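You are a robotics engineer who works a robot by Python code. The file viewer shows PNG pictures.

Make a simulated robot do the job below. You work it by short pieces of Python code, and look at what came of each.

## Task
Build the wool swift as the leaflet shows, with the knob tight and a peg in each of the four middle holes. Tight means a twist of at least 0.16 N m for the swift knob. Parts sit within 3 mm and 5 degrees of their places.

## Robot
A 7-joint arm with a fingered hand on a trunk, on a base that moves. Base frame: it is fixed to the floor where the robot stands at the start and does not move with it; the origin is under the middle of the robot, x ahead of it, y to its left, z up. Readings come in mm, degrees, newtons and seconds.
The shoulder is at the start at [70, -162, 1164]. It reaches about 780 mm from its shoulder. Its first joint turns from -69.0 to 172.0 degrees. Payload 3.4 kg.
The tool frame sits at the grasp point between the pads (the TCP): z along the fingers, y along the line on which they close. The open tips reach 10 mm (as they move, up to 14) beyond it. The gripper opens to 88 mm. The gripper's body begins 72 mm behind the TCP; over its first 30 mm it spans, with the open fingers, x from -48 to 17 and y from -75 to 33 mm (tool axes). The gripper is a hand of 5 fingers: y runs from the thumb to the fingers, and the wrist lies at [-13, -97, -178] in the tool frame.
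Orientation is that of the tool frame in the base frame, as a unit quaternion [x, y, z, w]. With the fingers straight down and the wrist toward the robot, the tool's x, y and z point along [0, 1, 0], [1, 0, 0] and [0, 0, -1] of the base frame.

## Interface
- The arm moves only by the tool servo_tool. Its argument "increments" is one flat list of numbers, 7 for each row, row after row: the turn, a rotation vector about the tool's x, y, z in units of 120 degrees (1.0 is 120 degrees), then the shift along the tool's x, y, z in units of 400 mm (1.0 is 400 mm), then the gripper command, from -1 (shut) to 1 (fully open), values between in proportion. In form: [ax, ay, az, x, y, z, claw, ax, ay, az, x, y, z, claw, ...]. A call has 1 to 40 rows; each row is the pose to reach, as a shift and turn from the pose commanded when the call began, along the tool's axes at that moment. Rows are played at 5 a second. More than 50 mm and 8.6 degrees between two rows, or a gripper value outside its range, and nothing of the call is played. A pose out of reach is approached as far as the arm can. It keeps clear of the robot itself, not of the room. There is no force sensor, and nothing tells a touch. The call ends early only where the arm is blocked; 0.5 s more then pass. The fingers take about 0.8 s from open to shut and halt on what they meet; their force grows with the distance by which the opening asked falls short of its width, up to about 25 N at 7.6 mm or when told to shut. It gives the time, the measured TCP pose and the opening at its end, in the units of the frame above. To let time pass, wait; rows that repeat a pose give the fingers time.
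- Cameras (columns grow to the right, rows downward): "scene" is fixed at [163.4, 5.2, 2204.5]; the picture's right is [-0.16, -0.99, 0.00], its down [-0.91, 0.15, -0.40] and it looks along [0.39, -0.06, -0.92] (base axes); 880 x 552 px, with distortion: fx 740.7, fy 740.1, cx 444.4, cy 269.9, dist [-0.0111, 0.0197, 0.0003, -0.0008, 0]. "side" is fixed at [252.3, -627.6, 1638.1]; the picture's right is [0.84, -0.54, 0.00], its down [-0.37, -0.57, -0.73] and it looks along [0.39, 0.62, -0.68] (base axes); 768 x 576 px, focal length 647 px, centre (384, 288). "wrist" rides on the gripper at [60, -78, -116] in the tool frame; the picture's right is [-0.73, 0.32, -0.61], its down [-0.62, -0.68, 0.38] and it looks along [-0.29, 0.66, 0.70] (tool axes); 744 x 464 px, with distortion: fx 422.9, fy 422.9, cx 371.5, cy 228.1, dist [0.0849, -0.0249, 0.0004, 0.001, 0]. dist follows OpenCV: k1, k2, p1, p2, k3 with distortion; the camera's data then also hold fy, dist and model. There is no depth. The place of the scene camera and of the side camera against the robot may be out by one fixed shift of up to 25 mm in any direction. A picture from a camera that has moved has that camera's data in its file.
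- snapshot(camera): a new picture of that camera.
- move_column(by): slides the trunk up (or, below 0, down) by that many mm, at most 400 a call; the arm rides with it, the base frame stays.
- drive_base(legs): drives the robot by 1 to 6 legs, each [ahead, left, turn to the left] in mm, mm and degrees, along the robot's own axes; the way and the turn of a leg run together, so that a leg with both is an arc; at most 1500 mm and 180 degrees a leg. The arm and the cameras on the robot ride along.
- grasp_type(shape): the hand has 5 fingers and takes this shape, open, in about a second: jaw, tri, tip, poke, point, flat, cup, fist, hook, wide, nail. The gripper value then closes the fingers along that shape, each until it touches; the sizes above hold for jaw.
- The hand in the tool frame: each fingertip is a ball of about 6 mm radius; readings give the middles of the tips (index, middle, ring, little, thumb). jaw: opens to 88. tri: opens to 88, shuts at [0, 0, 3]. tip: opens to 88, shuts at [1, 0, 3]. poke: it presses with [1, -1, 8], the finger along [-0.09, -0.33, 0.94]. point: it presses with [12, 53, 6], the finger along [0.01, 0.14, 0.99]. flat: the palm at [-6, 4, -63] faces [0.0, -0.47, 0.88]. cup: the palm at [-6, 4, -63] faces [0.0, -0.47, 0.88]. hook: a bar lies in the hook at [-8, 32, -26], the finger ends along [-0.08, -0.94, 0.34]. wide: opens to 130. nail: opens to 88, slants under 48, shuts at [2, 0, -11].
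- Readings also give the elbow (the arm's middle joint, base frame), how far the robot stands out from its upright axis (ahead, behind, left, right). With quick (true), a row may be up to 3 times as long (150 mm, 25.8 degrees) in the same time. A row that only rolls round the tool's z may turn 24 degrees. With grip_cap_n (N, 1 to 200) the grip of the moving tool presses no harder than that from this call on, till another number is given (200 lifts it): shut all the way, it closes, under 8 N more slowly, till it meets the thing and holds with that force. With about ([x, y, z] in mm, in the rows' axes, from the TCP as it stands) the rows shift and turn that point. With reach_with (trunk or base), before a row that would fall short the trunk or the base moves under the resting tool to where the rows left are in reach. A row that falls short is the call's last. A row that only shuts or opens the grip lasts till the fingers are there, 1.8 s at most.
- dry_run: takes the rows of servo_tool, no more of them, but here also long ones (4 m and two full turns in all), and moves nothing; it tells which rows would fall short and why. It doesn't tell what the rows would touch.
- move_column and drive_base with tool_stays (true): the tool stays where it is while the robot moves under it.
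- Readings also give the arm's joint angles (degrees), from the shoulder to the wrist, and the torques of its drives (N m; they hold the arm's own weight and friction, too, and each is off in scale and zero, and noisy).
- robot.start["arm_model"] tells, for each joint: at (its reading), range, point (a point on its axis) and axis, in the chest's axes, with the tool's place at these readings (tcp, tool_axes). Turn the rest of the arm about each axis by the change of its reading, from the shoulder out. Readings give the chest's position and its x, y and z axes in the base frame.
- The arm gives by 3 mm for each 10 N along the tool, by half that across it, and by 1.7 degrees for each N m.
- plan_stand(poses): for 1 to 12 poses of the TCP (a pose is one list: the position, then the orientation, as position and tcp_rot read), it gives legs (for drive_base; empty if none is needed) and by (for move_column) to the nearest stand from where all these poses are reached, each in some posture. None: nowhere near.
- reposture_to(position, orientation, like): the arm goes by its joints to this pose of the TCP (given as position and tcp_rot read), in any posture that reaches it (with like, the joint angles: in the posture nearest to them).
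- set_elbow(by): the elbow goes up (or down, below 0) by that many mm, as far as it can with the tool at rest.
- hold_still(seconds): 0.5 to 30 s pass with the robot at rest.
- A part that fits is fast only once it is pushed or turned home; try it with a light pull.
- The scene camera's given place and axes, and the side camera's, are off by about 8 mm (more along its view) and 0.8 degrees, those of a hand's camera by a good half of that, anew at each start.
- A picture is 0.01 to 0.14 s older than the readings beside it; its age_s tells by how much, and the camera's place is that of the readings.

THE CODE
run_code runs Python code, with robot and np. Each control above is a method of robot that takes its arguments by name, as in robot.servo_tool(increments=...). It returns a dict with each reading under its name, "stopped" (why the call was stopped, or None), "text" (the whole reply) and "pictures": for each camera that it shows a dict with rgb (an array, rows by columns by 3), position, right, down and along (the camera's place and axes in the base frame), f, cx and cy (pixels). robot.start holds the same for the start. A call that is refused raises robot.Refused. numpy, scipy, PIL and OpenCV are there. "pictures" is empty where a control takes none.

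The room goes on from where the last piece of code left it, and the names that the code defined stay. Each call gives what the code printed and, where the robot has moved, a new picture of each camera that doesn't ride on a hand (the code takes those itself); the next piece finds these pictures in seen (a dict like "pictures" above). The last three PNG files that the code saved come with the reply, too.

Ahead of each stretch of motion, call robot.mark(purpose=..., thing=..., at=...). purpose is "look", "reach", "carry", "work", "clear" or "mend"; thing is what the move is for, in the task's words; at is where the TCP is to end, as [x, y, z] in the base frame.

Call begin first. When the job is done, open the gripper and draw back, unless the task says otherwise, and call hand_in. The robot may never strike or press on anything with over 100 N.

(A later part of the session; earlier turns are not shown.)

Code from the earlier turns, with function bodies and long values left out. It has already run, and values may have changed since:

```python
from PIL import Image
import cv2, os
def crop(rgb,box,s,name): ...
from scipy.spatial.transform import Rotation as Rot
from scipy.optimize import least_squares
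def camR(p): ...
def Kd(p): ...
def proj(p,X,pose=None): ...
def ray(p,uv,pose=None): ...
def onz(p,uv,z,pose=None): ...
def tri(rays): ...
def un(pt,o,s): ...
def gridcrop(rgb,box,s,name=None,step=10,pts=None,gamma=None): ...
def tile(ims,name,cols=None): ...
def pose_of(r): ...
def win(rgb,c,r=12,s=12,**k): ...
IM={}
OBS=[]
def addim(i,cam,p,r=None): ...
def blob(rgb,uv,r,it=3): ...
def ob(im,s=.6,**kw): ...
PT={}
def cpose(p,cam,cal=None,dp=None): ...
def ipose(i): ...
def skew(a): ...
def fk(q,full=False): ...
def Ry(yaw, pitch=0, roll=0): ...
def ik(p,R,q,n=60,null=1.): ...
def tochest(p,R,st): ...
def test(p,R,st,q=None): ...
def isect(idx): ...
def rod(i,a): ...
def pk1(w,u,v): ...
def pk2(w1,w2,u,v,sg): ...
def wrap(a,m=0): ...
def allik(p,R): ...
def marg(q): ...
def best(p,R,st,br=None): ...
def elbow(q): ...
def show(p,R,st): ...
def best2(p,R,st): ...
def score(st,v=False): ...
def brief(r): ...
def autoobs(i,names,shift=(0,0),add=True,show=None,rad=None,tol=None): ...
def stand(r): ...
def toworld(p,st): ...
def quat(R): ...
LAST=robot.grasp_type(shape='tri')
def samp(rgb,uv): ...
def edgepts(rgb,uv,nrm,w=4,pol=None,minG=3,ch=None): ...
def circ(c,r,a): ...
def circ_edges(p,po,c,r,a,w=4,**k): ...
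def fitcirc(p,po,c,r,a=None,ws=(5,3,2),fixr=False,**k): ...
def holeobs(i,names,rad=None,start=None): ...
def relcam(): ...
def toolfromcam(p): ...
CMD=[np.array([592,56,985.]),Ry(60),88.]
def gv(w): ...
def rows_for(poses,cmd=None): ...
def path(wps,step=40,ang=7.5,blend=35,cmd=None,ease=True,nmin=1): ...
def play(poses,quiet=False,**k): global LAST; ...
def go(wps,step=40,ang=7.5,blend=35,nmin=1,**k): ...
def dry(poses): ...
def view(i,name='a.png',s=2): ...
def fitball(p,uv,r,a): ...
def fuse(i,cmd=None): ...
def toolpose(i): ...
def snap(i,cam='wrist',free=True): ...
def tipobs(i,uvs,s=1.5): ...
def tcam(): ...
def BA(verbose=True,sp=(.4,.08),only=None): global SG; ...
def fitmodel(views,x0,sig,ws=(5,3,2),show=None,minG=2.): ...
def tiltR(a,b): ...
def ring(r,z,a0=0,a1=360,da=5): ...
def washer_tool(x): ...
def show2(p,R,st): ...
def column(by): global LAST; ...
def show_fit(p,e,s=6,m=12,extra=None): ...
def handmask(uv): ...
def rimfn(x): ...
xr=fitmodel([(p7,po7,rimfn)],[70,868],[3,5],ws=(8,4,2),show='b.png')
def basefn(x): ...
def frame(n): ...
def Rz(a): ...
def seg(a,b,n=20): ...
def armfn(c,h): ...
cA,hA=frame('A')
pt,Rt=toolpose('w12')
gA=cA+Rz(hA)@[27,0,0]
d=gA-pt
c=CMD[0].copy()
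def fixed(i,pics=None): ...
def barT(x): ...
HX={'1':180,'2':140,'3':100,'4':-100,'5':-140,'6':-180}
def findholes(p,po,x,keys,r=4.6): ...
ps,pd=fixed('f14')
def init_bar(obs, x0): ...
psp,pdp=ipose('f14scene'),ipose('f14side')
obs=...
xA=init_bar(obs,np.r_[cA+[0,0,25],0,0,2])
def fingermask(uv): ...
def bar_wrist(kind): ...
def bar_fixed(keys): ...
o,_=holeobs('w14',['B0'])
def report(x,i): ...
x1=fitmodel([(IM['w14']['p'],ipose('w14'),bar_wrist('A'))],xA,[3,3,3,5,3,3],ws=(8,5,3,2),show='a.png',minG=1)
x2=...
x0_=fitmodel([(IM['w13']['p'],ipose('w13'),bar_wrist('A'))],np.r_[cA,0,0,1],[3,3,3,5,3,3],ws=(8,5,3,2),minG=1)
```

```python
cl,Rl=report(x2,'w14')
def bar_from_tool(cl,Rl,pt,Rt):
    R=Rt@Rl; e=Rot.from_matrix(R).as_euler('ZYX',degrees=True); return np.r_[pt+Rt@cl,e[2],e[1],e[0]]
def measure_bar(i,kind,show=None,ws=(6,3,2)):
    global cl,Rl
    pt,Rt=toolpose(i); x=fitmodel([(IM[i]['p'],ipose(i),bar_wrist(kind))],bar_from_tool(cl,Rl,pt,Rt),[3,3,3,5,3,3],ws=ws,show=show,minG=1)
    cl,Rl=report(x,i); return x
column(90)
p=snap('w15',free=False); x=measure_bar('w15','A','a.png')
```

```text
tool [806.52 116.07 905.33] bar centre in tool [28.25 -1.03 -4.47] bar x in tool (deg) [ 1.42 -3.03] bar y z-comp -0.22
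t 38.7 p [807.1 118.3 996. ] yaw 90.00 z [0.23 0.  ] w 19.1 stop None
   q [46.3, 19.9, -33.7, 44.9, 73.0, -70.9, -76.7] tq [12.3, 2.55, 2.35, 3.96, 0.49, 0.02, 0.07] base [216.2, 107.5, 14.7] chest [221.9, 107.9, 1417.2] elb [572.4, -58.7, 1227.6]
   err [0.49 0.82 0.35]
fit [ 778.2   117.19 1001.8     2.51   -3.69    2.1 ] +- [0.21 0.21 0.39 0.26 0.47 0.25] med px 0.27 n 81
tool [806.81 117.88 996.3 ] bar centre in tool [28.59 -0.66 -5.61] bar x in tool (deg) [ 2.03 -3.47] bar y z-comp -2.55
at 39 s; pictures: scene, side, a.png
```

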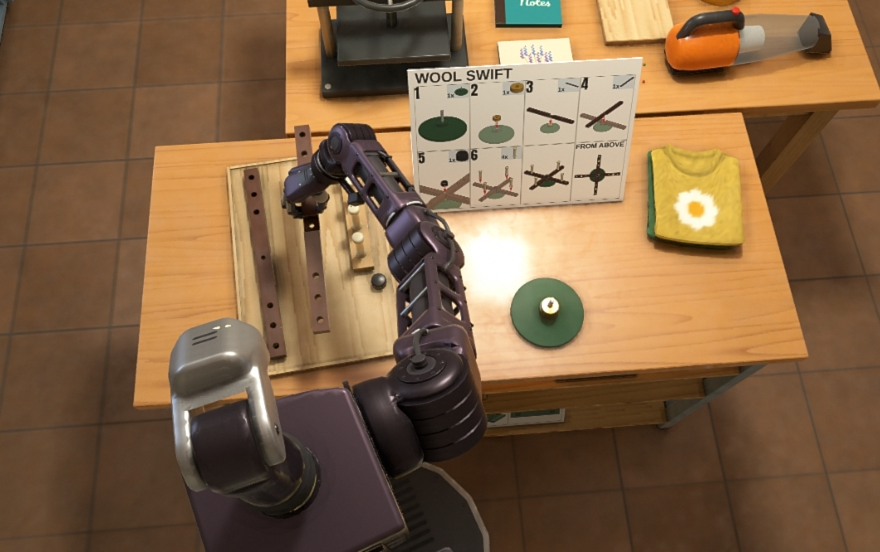

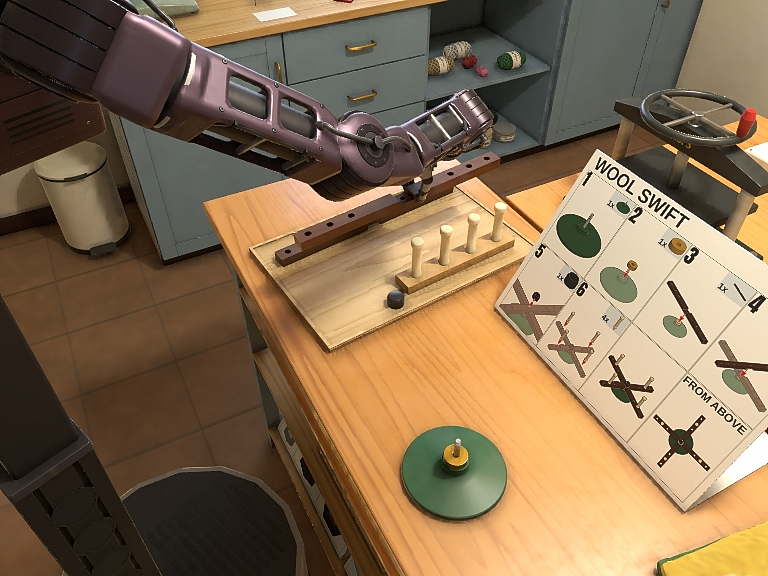

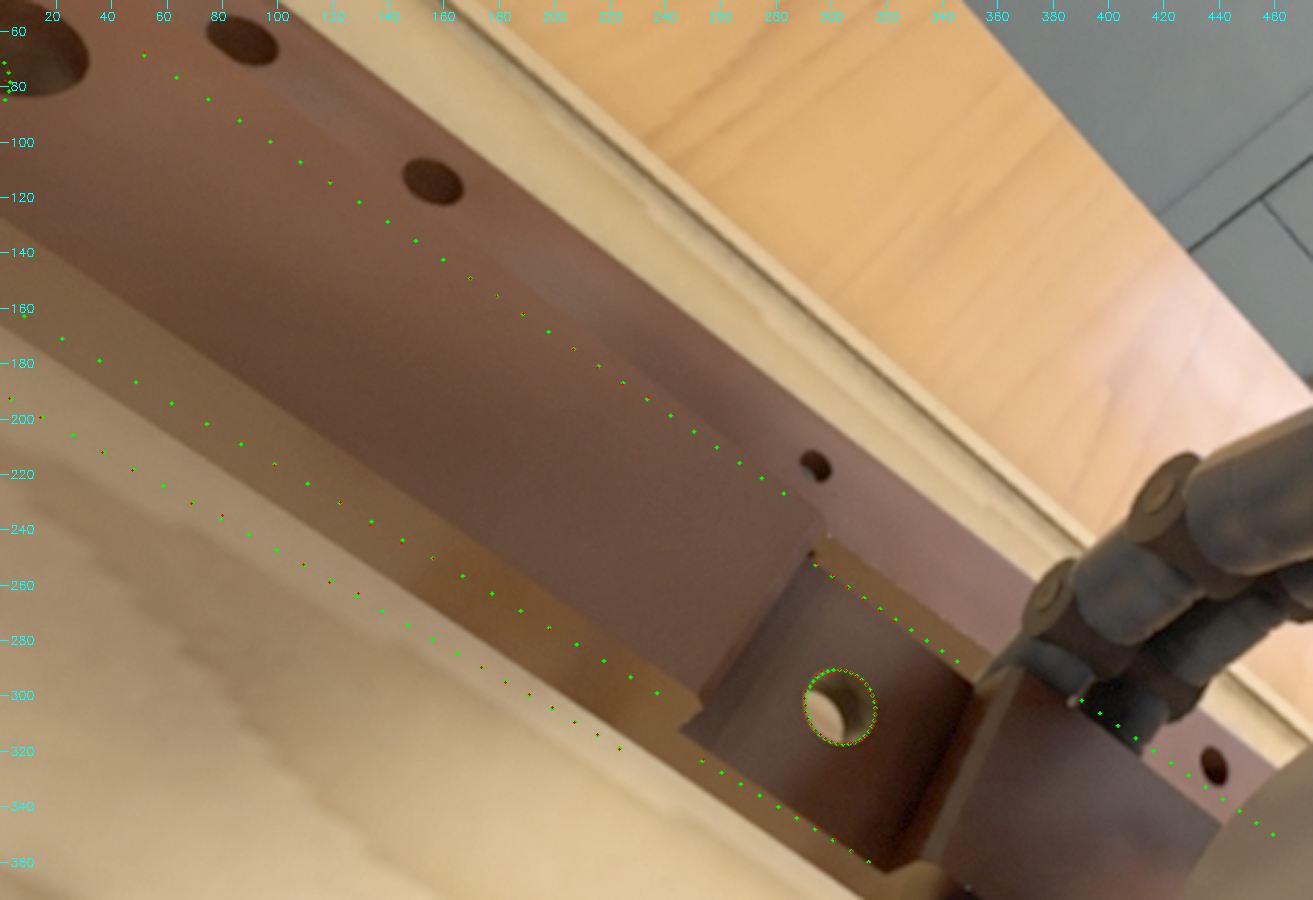

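```python
def edgescore(p,po,fn,x,G):
    s=0;n=0
    for X,opt in fn(x):
        uv=proj(p,X,po); t=np.gradient(uv,axis=0); t/=np.linalg.norm(t,axis=1)[:,None]+1e-9; nn=np.c_[t[:,1],-t[:,0]]
        ok=(uv[:,0]>1)&(uv[:,1]>1)&(uv[:,0]<G[0].shape[1]-2)&(uv[:,1]<G[0].shape[0]-2)
        u=np.round(uv[ok]).astype(int)
        g=G[0][u[:,1],u[:,0]]*nn[ok,:1]+G[1][u[:,1],u[:,0]]*nn[ok,1:]
        s+=np.sqrt(np.linalg.norm(g,axis=1)).sum()
    return s
def grads(rgb,s=2):
    f=cv2.GaussianBlur(np.sqrt(rgb.astype(np.float32)+4)*16,(0,0),s); return cv2.Sobel(f,-1,1,0)/8,cv2.Sobel(f,-1,0,1)/8
def measure_bar(i,kind,show=None,ws=(5,3,2),search=True,extra=()):
    global cl,Rl
    pt,Rt=toolpose(i);p=IM[i]['p'];po=ipose(i);fn=bar_wrist(kind);x=bar_from_tool(cl,Rl,pt,Rt)
    if search:
        G=grads(p['rgb'],2.5);B=[]
        for dy in np.arange(-7,7.1,.7):
            for dp in np.arange(-4,4.1,1):
                Q=Rot.from_euler('zy',[dy,dp],degrees=True).as_matrix(); g=np.array([0,0,3.])
                xx=bar_from_tool(Q@(cl-g)+g,Q@Rl,pt,Rt); B.append((edgescore(p,po,fn,xx,G),dy,dp,xx))
        b=max(B,key=lambda t:t[0]); print('search',b[1:3]); x=b[3]
    x=fitmodel([(p,po,fn)]+list(extra),x,[3,3,3,5,3,3],ws=ws,show=show,minG=1)
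    cl,Rl=report(x,i); return x
cl,Rl=report(x2,'w14')
x=measure_bar('w15','A','a.png')
ps,pd=fixed('f15')
x2=fitmodel([(IM['w15']['p'],ipose('w15'),bar_wrist('A')),(pd,ipose('f15side'),bar_fixed('12456')),(ps,ipose('f15scene'),bar_fixed('1456'))],x,[3,3,3,5,3,3],ws=(3,2),minG=1); report(x2,'w15');
```

```text
tool [806.52 116.07 905.33] bar centre in tool [28.25 -1.03 -4.47] bar x in tool (deg) [ 1.42 -3.03] bar y z-comp -0.22
search (np.float64(3.5000000000000036), np.float64(-1.0))
fit [ 778.92  118.54 1000.32    0.2    -3.28   -1.38] +- [0.13 0.13 0.23 0.11 0.26 0.15] med px 0.08 n 138
tool [806.81 117.88 996.3 ] bar centre in tool [27.87  0.69 -4.13] bar x in tool (deg) [-1.44 -3.07] bar y z-comp -0.23
fit [ 778.82  118.46 1000.45    0.21   -3.47   -1.49] +- [0.05 0.05 0.08 0.11 0.08 0.05] med px 0.20 n 238
tool [806.81 117.88 996.3 ] bar centre in tool [27.97  0.61 -4.26] bar x in tool (deg) [-1.55 -3.26] bar y z-comp -0.24
at 39 s; pictures: a.png
```

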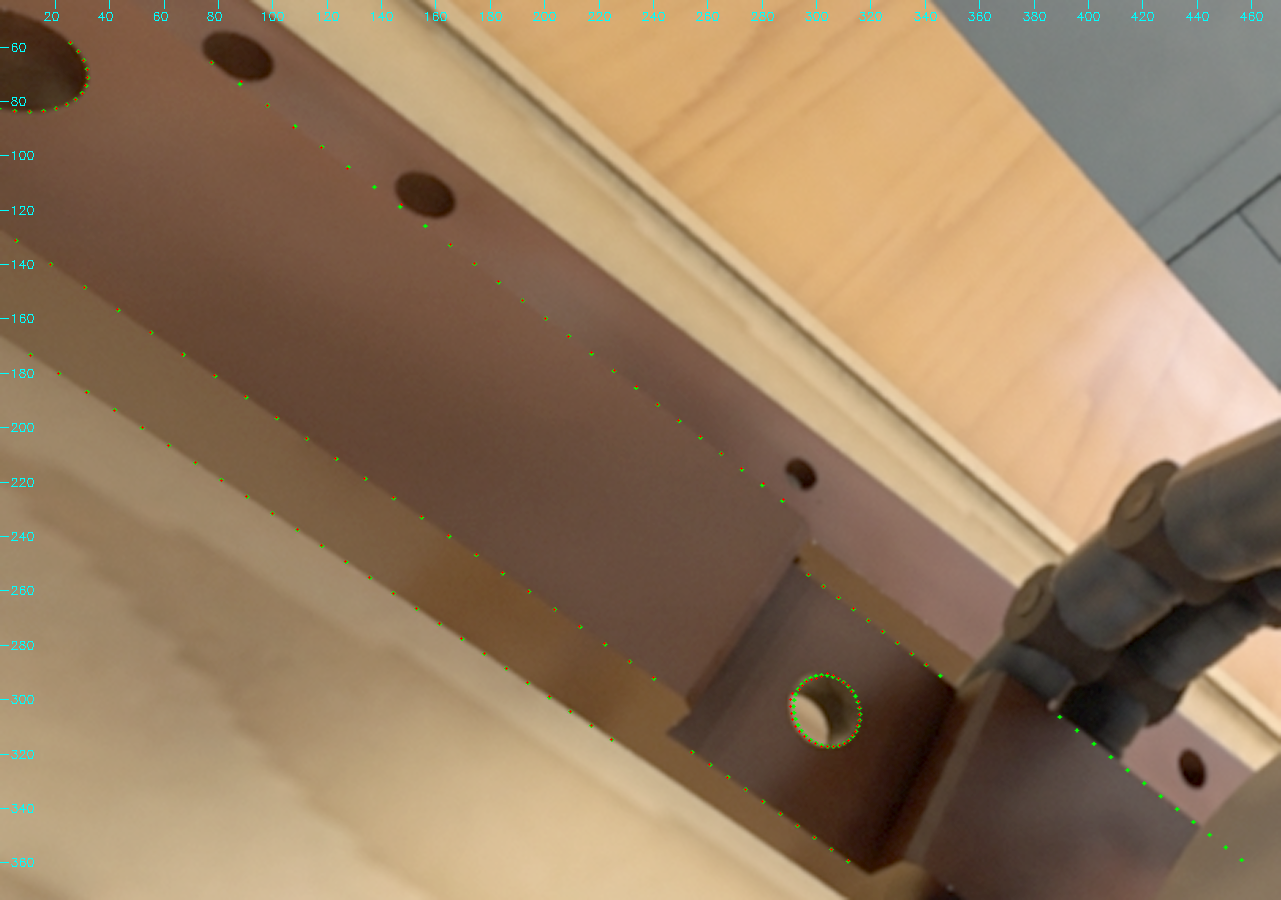

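```python
for k in range(4):
    p=snap('tmp',free=False); x=measure_bar('tmp','A')
```

```text
search (np.float64(1.7763568394002505e-15), np.float64(0.0))
fit [ 778.91  118.55 1000.3     0.15   -3.27   -1.37] +- [0.13 0.13 0.23 0.11 0.26 0.15] med px 0.10 n 139
tool [806.81 117.88 996.3 ] bar centre in tool [27.88  0.7  -4.1 ] bar x in tool (deg) [-1.44 -3.05] bar y z-comp -0.17
search (np.float64(1.7763568394002505e-15), np.float64(0.0))
fit [ 778.82  118.48 1000.44    0.13   -3.46   -1.47] +- [0.13 0.13 0.23 0.11 0.26 0.15] med px 0.10 n 139
tool [806.81 117.88 996.3 ] bar centre in tool [27.98  0.63 -4.25] bar x in tool (deg) [-1.53 -3.25] bar y z-comp -0.16
search (np.float64(1.7763568394002505e-15), np.float64(0.0))
fit [ 778.87  118.49 1000.4     0.2    -3.38   -1.43] +- [0.13 0.13 0.23 0.11 0.27 0.15] med px 0.09 n 139
tool [806.81 117.88 996.3 ] bar centre in tool [27.92  0.64 -4.21] bar x in tool (deg) [-1.5  -3.16] bar y z-comp -0.23
search (np.float64(1.7763568394002505e-15), np.float64(0.0))
fit [ 778.92  118.55 1000.31    0.18   -3.27   -1.37] +- [0.13 0.13 0.23 0.11 0.26 0.15] med px 0.08 n 139
tool [806.81 117.88 996.3 ] bar centre in tool [27.88  0.7  -4.11] bar x in tool (deg) [-1.44 -3.05] bar y z-comp -0.21
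at 39 s; pictures: none, as the robot has not moved
```

```python
def tool_for(c,h):
    Rt=Rz(h)@Rl.T; return np.array(c,float)-Rt@cl,Rt
def barwp(c,h): a,b=tool_for(c,h); return (a,b,0)
ps_=path([barwp((660,50,1010),-8),barwp((PT['S'][0],PT['S'][1]+25,995),-35),barwp(PT['S']+[0,0,33],-35)],step=36,ang=5,blend=70)
r=dry(ps_)
if 'every row' in r['text']:
    play(ps_); p=snap('w16',free=False); Image.fromarray(p['rgb']).resize((1488,928),Image.BICUBIC).save('b.png'); x=measure_bar('w16','A','a.png')
```

```text
every row is in reach
fingertips at the last pose, as now bent (base frame): [[611.0, -290.0, 961.0], [622.0, -297.0, 960.0], [626.0, -324.0, 1017.0], [634.0, -331.0, 1020.0], [597.0, -322.0, 961.0]]
t 42.3 p [ 608.4 -308.8  962.5] yaw 56.51 z [-2.84  1.69] w 18.8 stop None
   q [-20.9, 59.4, 8.0, 58.6, 113.1, -63.5, -94.9] tq [1.46, 12.95, 3.82, 1.63, 0.45, -0.07, 0.09] base [216.2, 107.5, 14.7] chest [220.2, 104.7, 1420.0] elb [368.5, -293.9, 1266.3]
   err [ 0.01 -2.01  0.43] [0.11 0.22 0.07] tips [[6.0, 17.4, 3.2], [-8.5, 16.9, 3.4], [-0.2, -16.9, 1.9]]
search (np.float64(1.7763568394002505e-15), np.float64(-3.0))
fit [ 586.18 -293.82  966.64   -0.58   -2.43  -34.87] +- [0.16 0.06 0.25 0.11 0.24 0.14] med px 0.13 n 142
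tool [ 608.33 -309.05  962.32] bar centre in tool [27.08  0.5  -2.77] bar x in tool (deg) [-1.46 -5.71] bar y z-comp 0.32
at 42 s; pictures: scene, side, b.png, a.png
```

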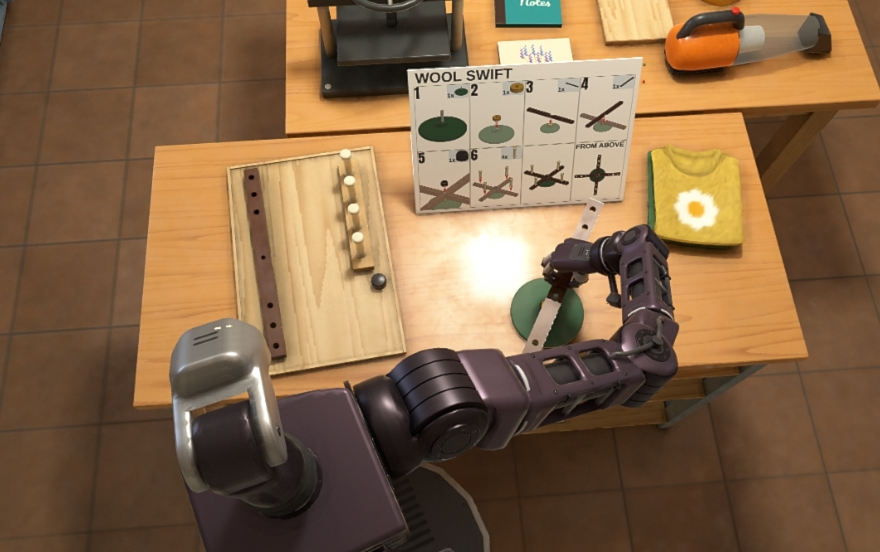

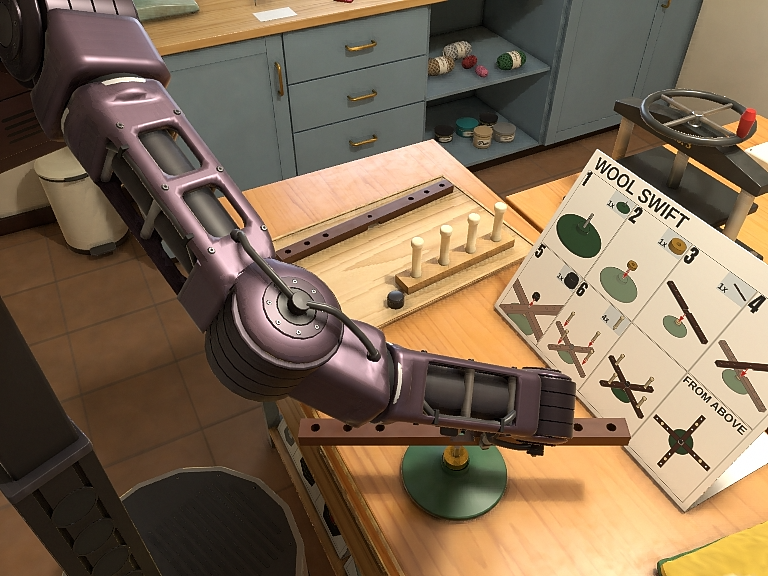

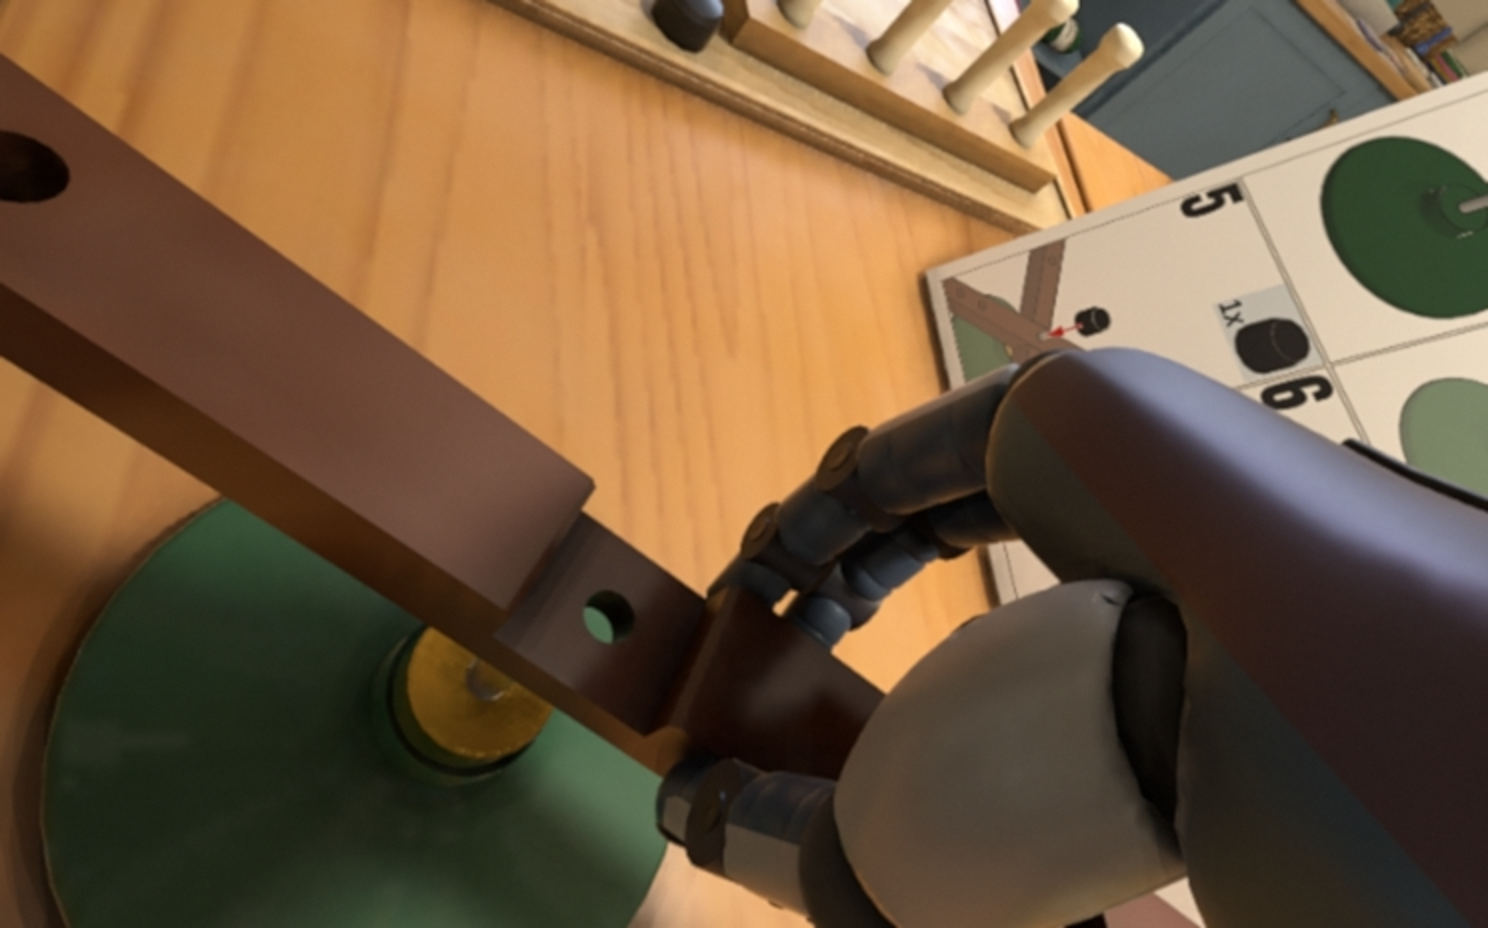

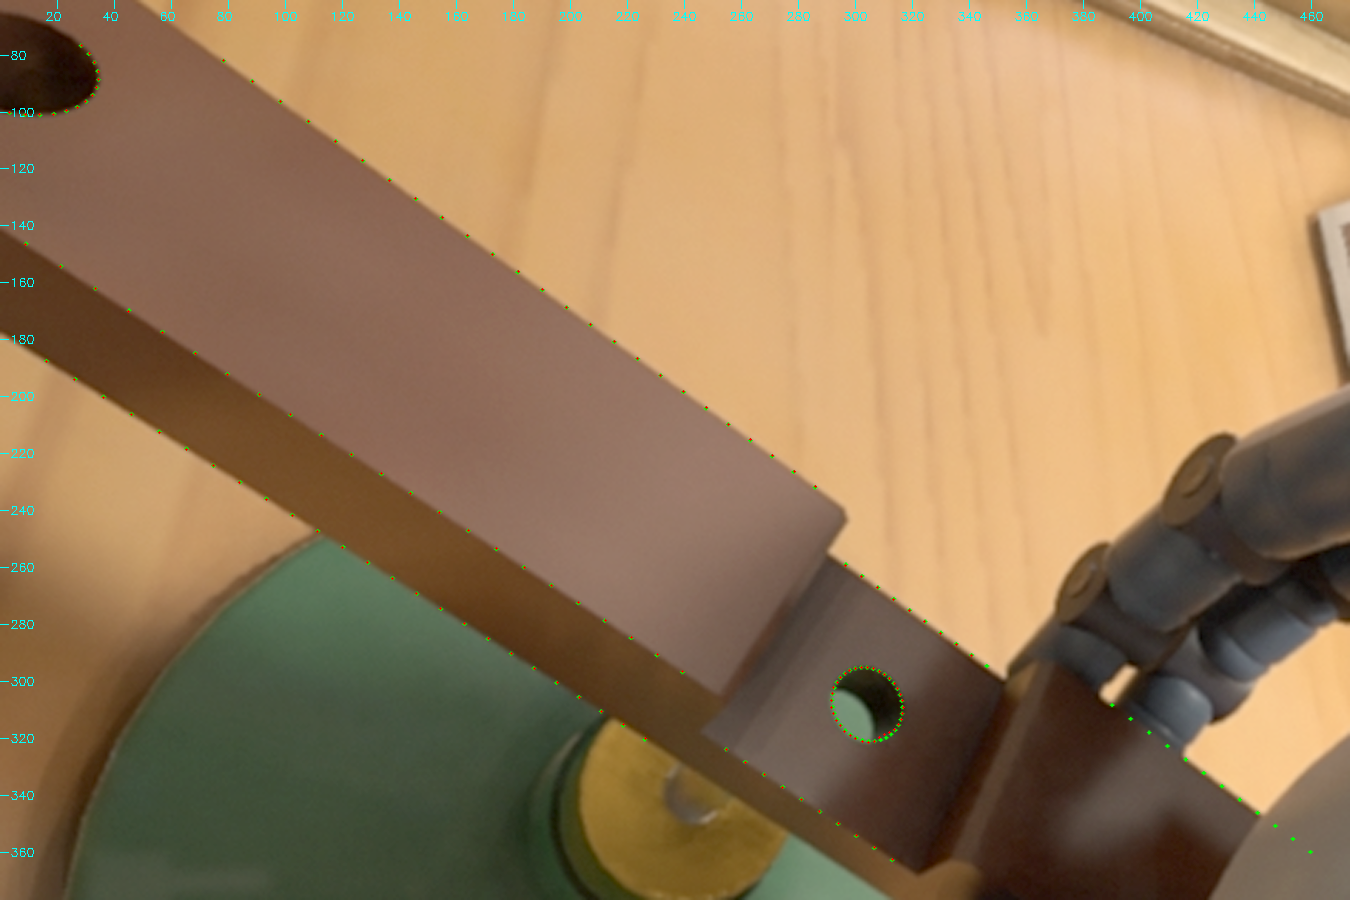

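```python
def outside(polys,margin=3):
    def m(uv):
        ok=np.ones(len(uv),bool)
        for poly in polys: ok&=np.array([cv2.pointPolygonTest(poly,(float(a),float(b)),True)<-margin for a,b in uv])
        return ok
    return m
def barpoly(p,po,x,x0=-110,x1=110):
    T,_=barT(x); X=np.array([[a,b,c] for a in np.linspace(x0,x1,12) for b in(-14,14) for c in(0,-18)])
    return cv2.convexHull(proj(p,T(X),po).astype(np.float32))
HANDP=np.array([(345,296),(366,250),(404,215),(510,172),(560,168),(744,240),(744,464),(372,464),(340,440),(324,410),(327,388)],np.float32)
def stackfn(mask,rim=True):
    def fn(x):
        c=PT['H']+x
        cs=[(ring(15.73,10,0,355)+c,{'mask':mask,'pol':-1,'out':c+[0,0,10]}),(ring(18.04,0,150,290,5)+c,{'mask':mask,'pol':1,'out':c,'w':.6})]
        if rim: cs.append((ring(xr[0],xr[1]-PT['H'][2],0,357,3)+c,{'mask':mask,'ch':(1,-.7,0),'pol':1,'out':c,'w':.4}))
        return cs
    return fn
p=IM['w16']['p'];po=ipose('w16');m=outside([barpoly(p,po,x),HANDP])
xb=fitmodel([(p,po,stackfn(m))],[0,0,0],[.7,.7,.7],ws=(4,3,2),show='a.png',minG=1)
xb2=fitmodel([(p,po,stackfn(m,False))],[0,0,0],[.7,.7,.7],ws=(4,3,2),show='b.png',minG=1)
ps,pd=fixed('f16')
x2=fitmodel([(p,po,bar_wrist('A')),(pd,ipose('f16side'),bar_fixed('12456')),(ps,ipose('f16scene'),bar_fixed('12'))],x,[3,3,3,5,3,3],ws=(3,2),minG=1)
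T,_=barT(x); print('hole bottom',T([0,0,-18]),'tip',PT['S']+xb,PT['S']+xb2)
```

```text
fit [ 0.4   0.37 -1.99] +- [0.06 0.07 0.24] med px 0.21 n 76
fit [-0.23  0.12 -0.14] +- [0.17 0.1  0.57] med px 0.20 n 44
fit [ 586.31 -293.75  966.44   -0.58   -2.25  -34.73] +- [0.06 0.04 0.09 0.1  0.08 0.05] med px 0.15 n 224
hole bottom [[ 586.7  -294.4   948.65]] tip [ 586.17 -290.55  932.68] [ 585.54 -290.8   934.53]
at 42 s; pictures: a.png, b.png
```

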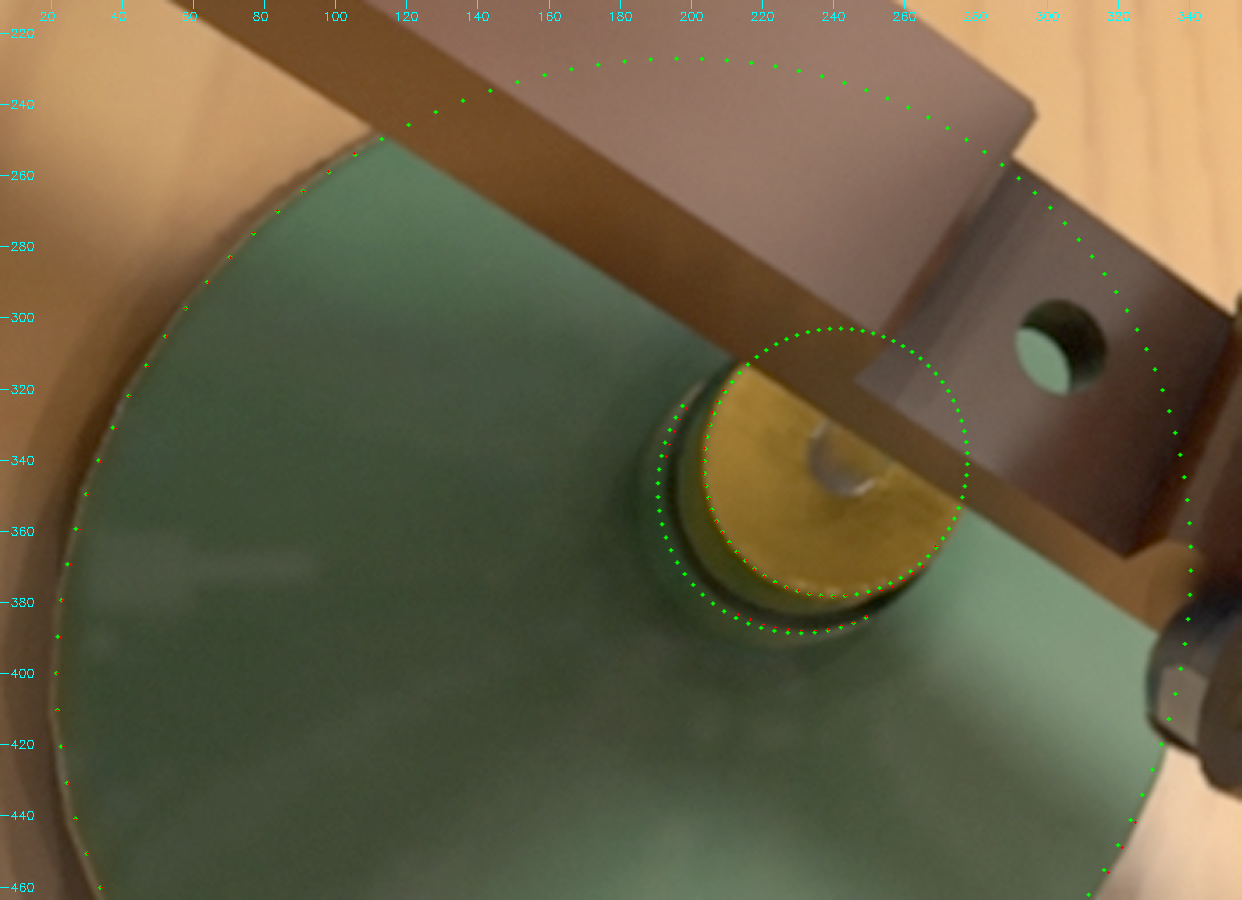

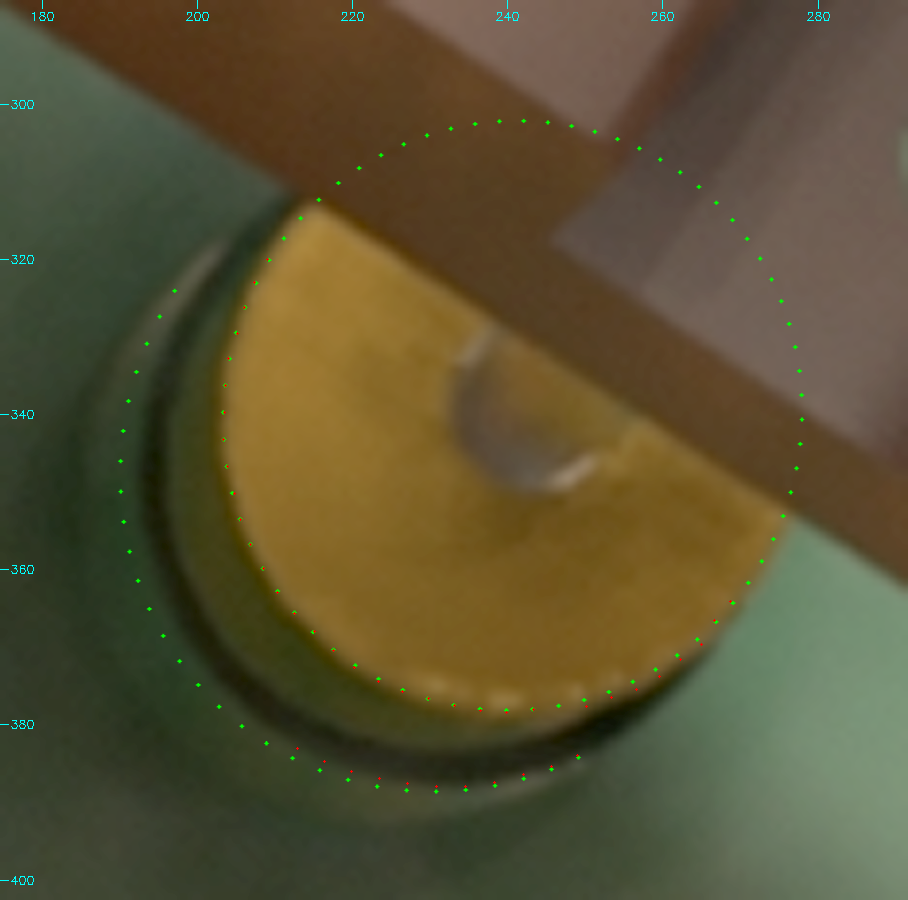

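```python
def cmd_for_bar(i,xnow,c,h,pitch=0,roll=0):
    # command that moves the held bar from its measured pose to the wanted one
    _,Rn=barT(xnow); _,Rw=barT(np.r_[c,roll,pitch,h]); Q=Rw@Rn.T; pt,Rt=toolpose(i)
    pn=np.array(c)+Q@(pt-xnow[:3]); return CMD[0]+(pn-pt),Q@CMD[1]
tip=np.array([585.9,-290.75,934.5])
a,b=cmd_for_bar('w16',(x+x2)/2,tip+[0,0,21.5],-34.8,pitch=.9)
go([(a,b,0)],step=8,nmin=3)
p=snap('w17',free=False); x=measure_bar('w17','A')
po=ipose('w17');m=outside([barpoly(p,po,x),HANDP])
xb2=fitmodel([(p,po,stackfn(m,False))],[0,0,0],[.7,.7,.7],ws=(4,3,2),show='b.png',minG=1)
xb=fitmodel([(p,po,stackfn(m))],[0,0,0],[.7,.7,.7],ws=(4,3,2),minG=1)
T,_=barT(x); print('hole bottom',T([0,0,-18]),'tip',PT['S']+xb,PT['S']+xb2)
```

```text
t 43.3 p [ 607.1 -303.4  949.9] yaw 56.69 z [-4.68  3.91] w 18.8 stop None
   q [-14.5, 57.7, 4.3, 52.3, 112.4, -67.4, -96.6] tq [2.82, 12.78, 3.5, 1.02, 0.44, -0.17, 0.02] base [216.2, 107.5, 14.7] chest [220.2, 104.7, 1420.0] elb [383.9, -286.8, 1254.5]
   err [-0.74  0.15 -0.13] [ 0.03 -0.28  0.25] tips [[6.0, 17.4, 3.2], [-8.5, 16.9, 3.4], [-0.2, -16.9, 1.9]]
search (np.float64(1.7763568394002505e-15), np.float64(0.0))
fit [ 584.99 -288.76  955.46    0.22    0.2   -34.93] +- [0.15 0.07 0.25 0.11 0.25 0.14] med px 0.10 n 142
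tool [ 607.09 -303.71  949.61] bar centre in tool [27.15  0.4  -2.99] bar x in tool (deg) [-1.56 -5.89] bar y z-comp 0.28
fit [-0.11  0.65 -0.46] +- [0.17 0.11 0.61] med px 0.14 n 46
fit [-0.02  0.69 -0.76] +- [0.06 0.07 0.26] med px 0.13 n 69
hole bottom [[ 584.97 -288.67  937.46]] tip [ 585.75 -290.23  933.91] [ 585.66 -290.27  934.21]
at 43 s; pictures: scene, side, b.png
```

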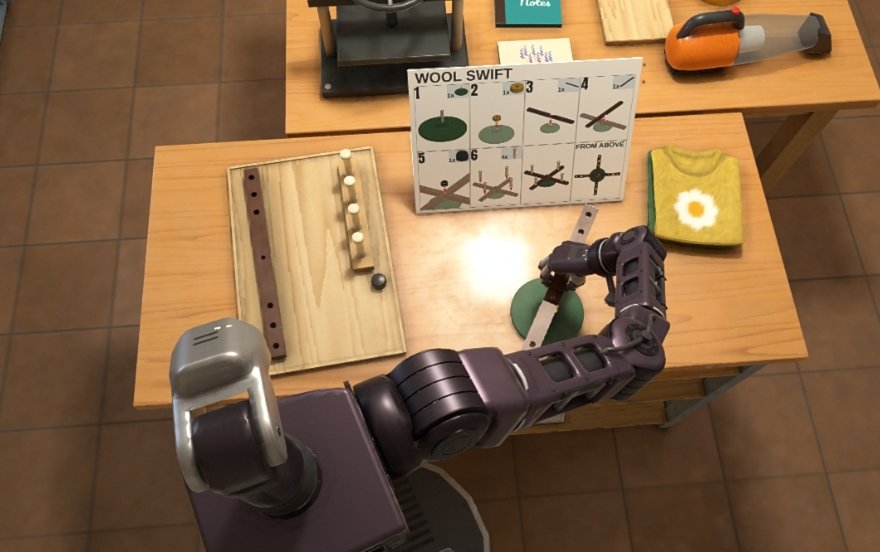

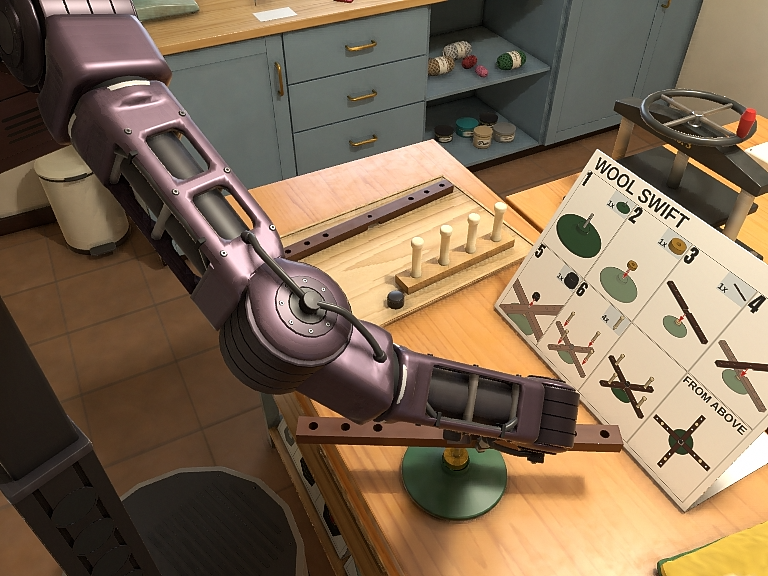

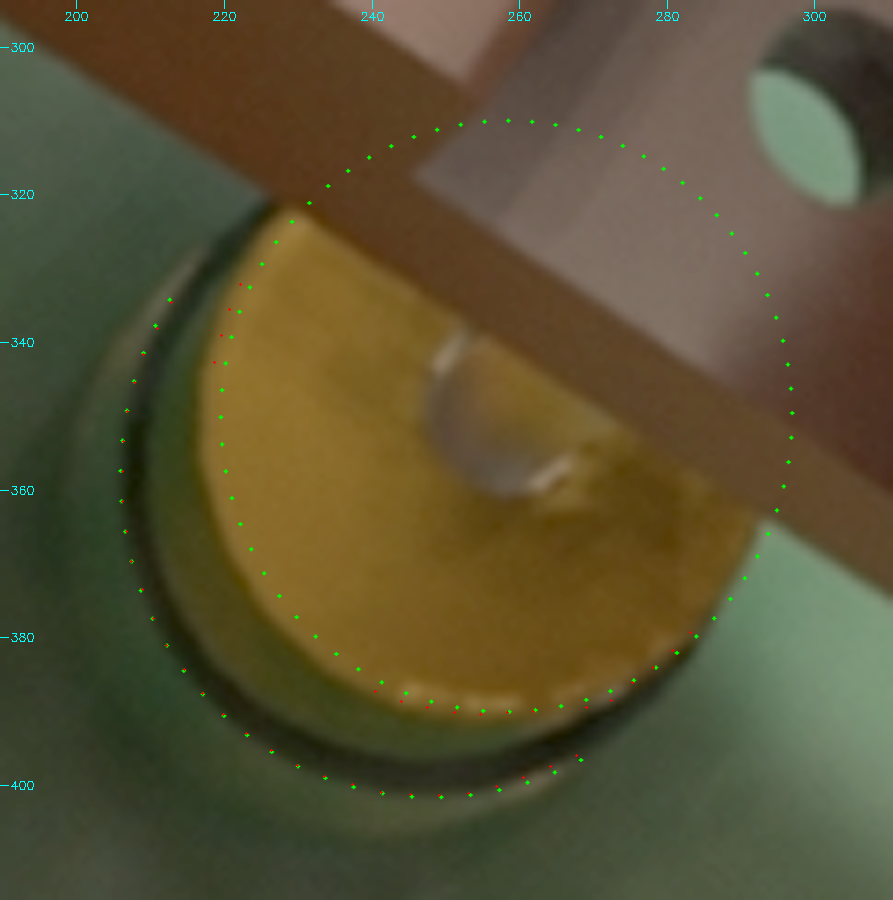

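```python
ps,pd=fixed('f17'); psp,pdp=ipose('f17scene'),ipose('f17side')
xf=fitmodel([(pd,pdp,bar_fixed('1456')),(ps,psp,bar_fixed('12'))],x,[3,3,3,.1,3,3],ws=(3,2),minG=1,show='a.png')
def st2(mask):
    def fn(x):
        c=PT['H']+x[:3]; w=c+[x[3],x[4],10+x[5]]
        return [(ring(15.73,0,0,355)+w,{'mask':mask,'pol':-1,'out':w}),(ring(18.04,0,150,290,5)+c,{'mask':mask,'pol':1,'out':c,'w':.6}),(ring(xr[0],xr[1]-PT['H'][2],0,357,3)+c,{'mask':mask,'ch':(1,-.7,0),'pol':1,'out':c,'w':.4})]
    return fn
y=fitmodel([(p,po,st2(m))],[0,.6,-.5,-.4,-.2,-1.5],[.7,.7,.7,.4,.4,2],ws=(2.5,2),minG=1,show='b.png')
# washer on the hub as the fixed cameras saw it
for c,i in(('scene','f15scene'),('side','f15side')):
    cc,r,e,mm=fitcirc(IM[i]['p'],ipose(i),PT['H']+[0,0,10],15.7,ws=(2,2),ch=(1,.2,-.5),pol=-1); print(c,cc-PT['H'],r,mm)
```

```text
fit [ 585.69 -289.09  955.87    0.22    0.44  -34.74] +- [0.27 0.59 0.87 0.1  0.36 0.24] med px 0.14 n 72
fit [-0.    0.79 -0.78 -0.57  0.09 -1.45] +- [0.06 0.09 0.28 0.23 0.17 0.82] med px 0.10 n 82
scene [-0.12 -0.15 10.  ] 16.273110884275674 0.1049463865732978
side [-0.41  0.09 10.  ] 15.926479320764594 0.14066196731051228
at 43 s; pictures: a.png, b.png
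```

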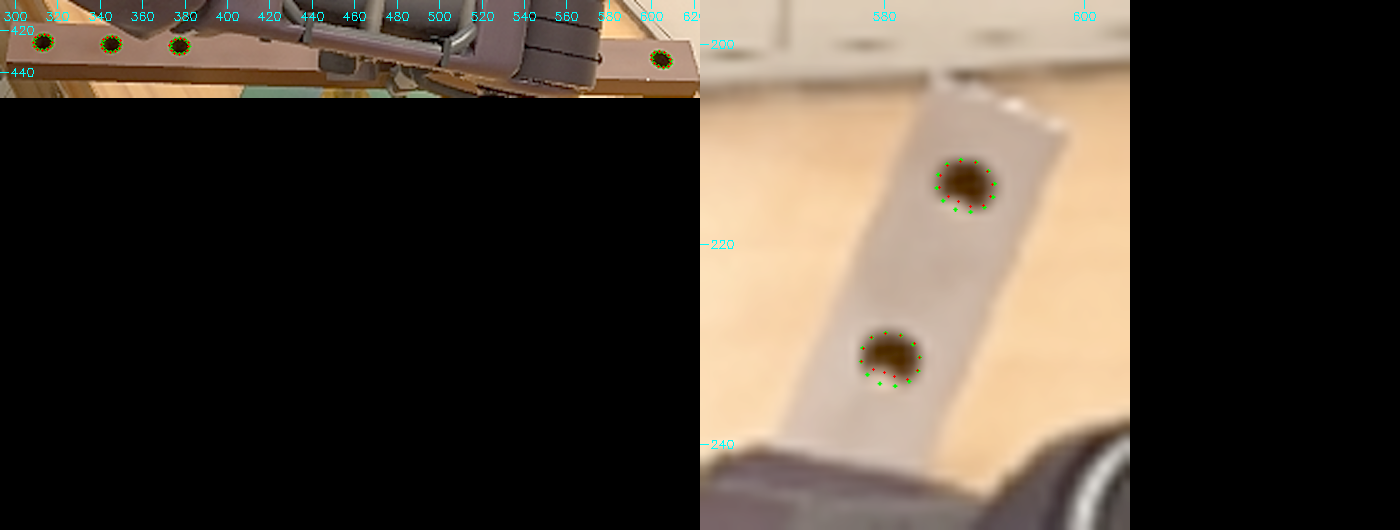

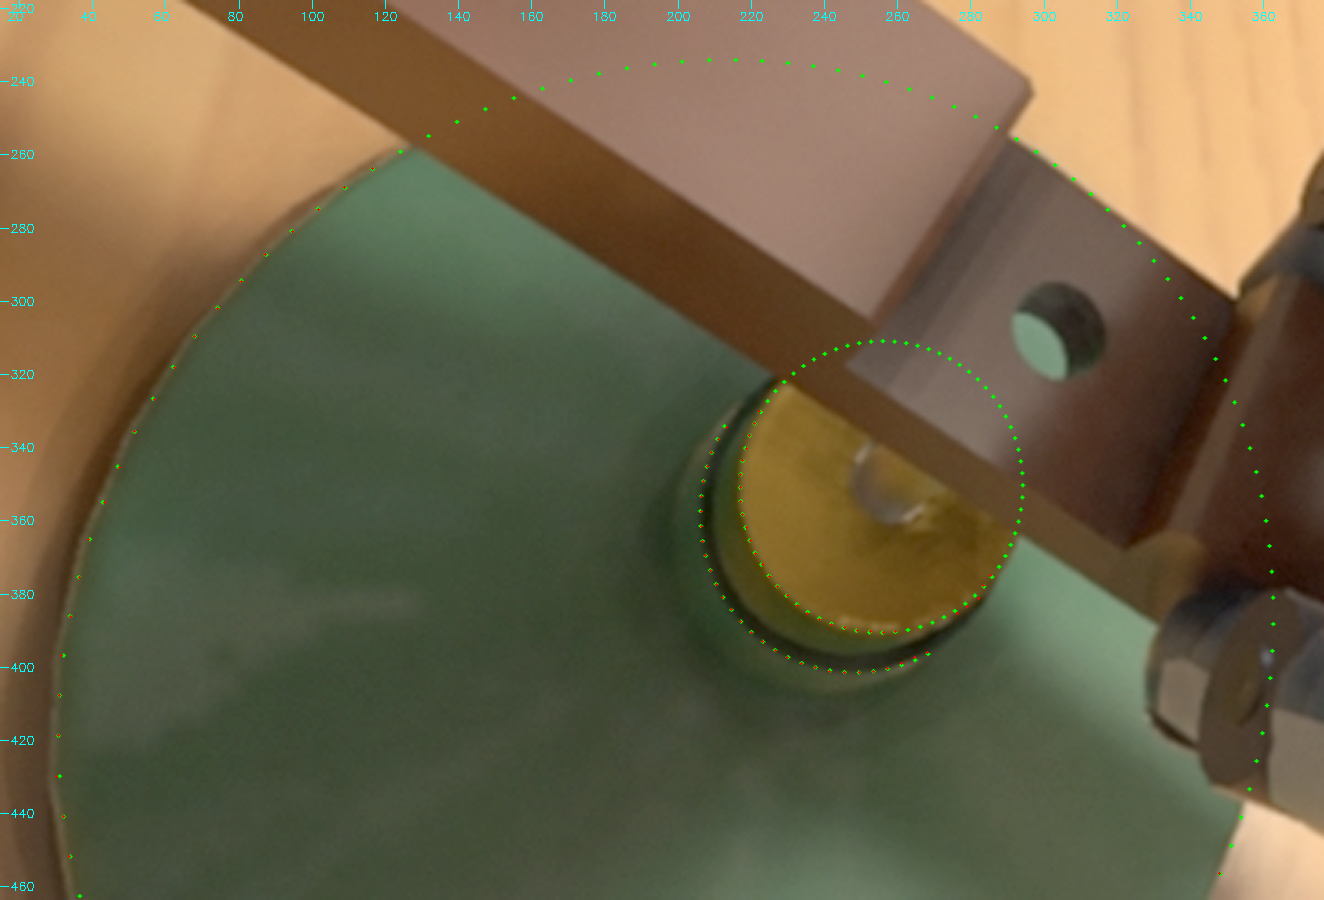

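```python
c=CMD[0]+[.55,-1.5,0]
play([(c-[0,0,dz],CMD[1],0) for dz in (.7,2.2,4.2,6.8,10)])
p=snap('w18',free=False); x=measure_bar('w18','A')
gridcrop(p['rgb'],(180,230,440,464),5,'a.png',gamma=.6)
```

```text
t 44.7 p [ 609.  -305.7  940.6] yaw 56.68 z [-4.65  4.02] w 18.8 stop None
   q [-11.1, 56.5, 2.9, 48.1, 111.4, -68.5, -99.0] tq [2.06, 13.45, 3.32, 0.69, 0.16, -0.02, -0.05] base [216.2, 107.6, 14.7] chest [220.6, 105.2, 1420.0] elb [387.4, -280.6, 1247.7]
   err [ 0.61 -0.65  0.57] [ 0.14 -0.31  0.25] tips [[6.0, 17.4, 3.2], [-9.2, 17.8, 3.2], [-2.0, -17.6, 2.0]]
search (np.float64(-2.0999999999999988), np.float64(0.0))
fit [ 587.23 -292.26  946.69    0.07    1.52  -32.25] +- [0.15 0.06 0.23 0.11 0.25 0.14] med px 0.10 n 137
tool [ 608.73 -305.74  940.52] bar centre in tool [25.88 -0.48 -3.43] bar x in tool (deg) [ 1.09 -4.58] bar y z-comp 0.74
at 45 s; pictures: scene, side, a.png
```

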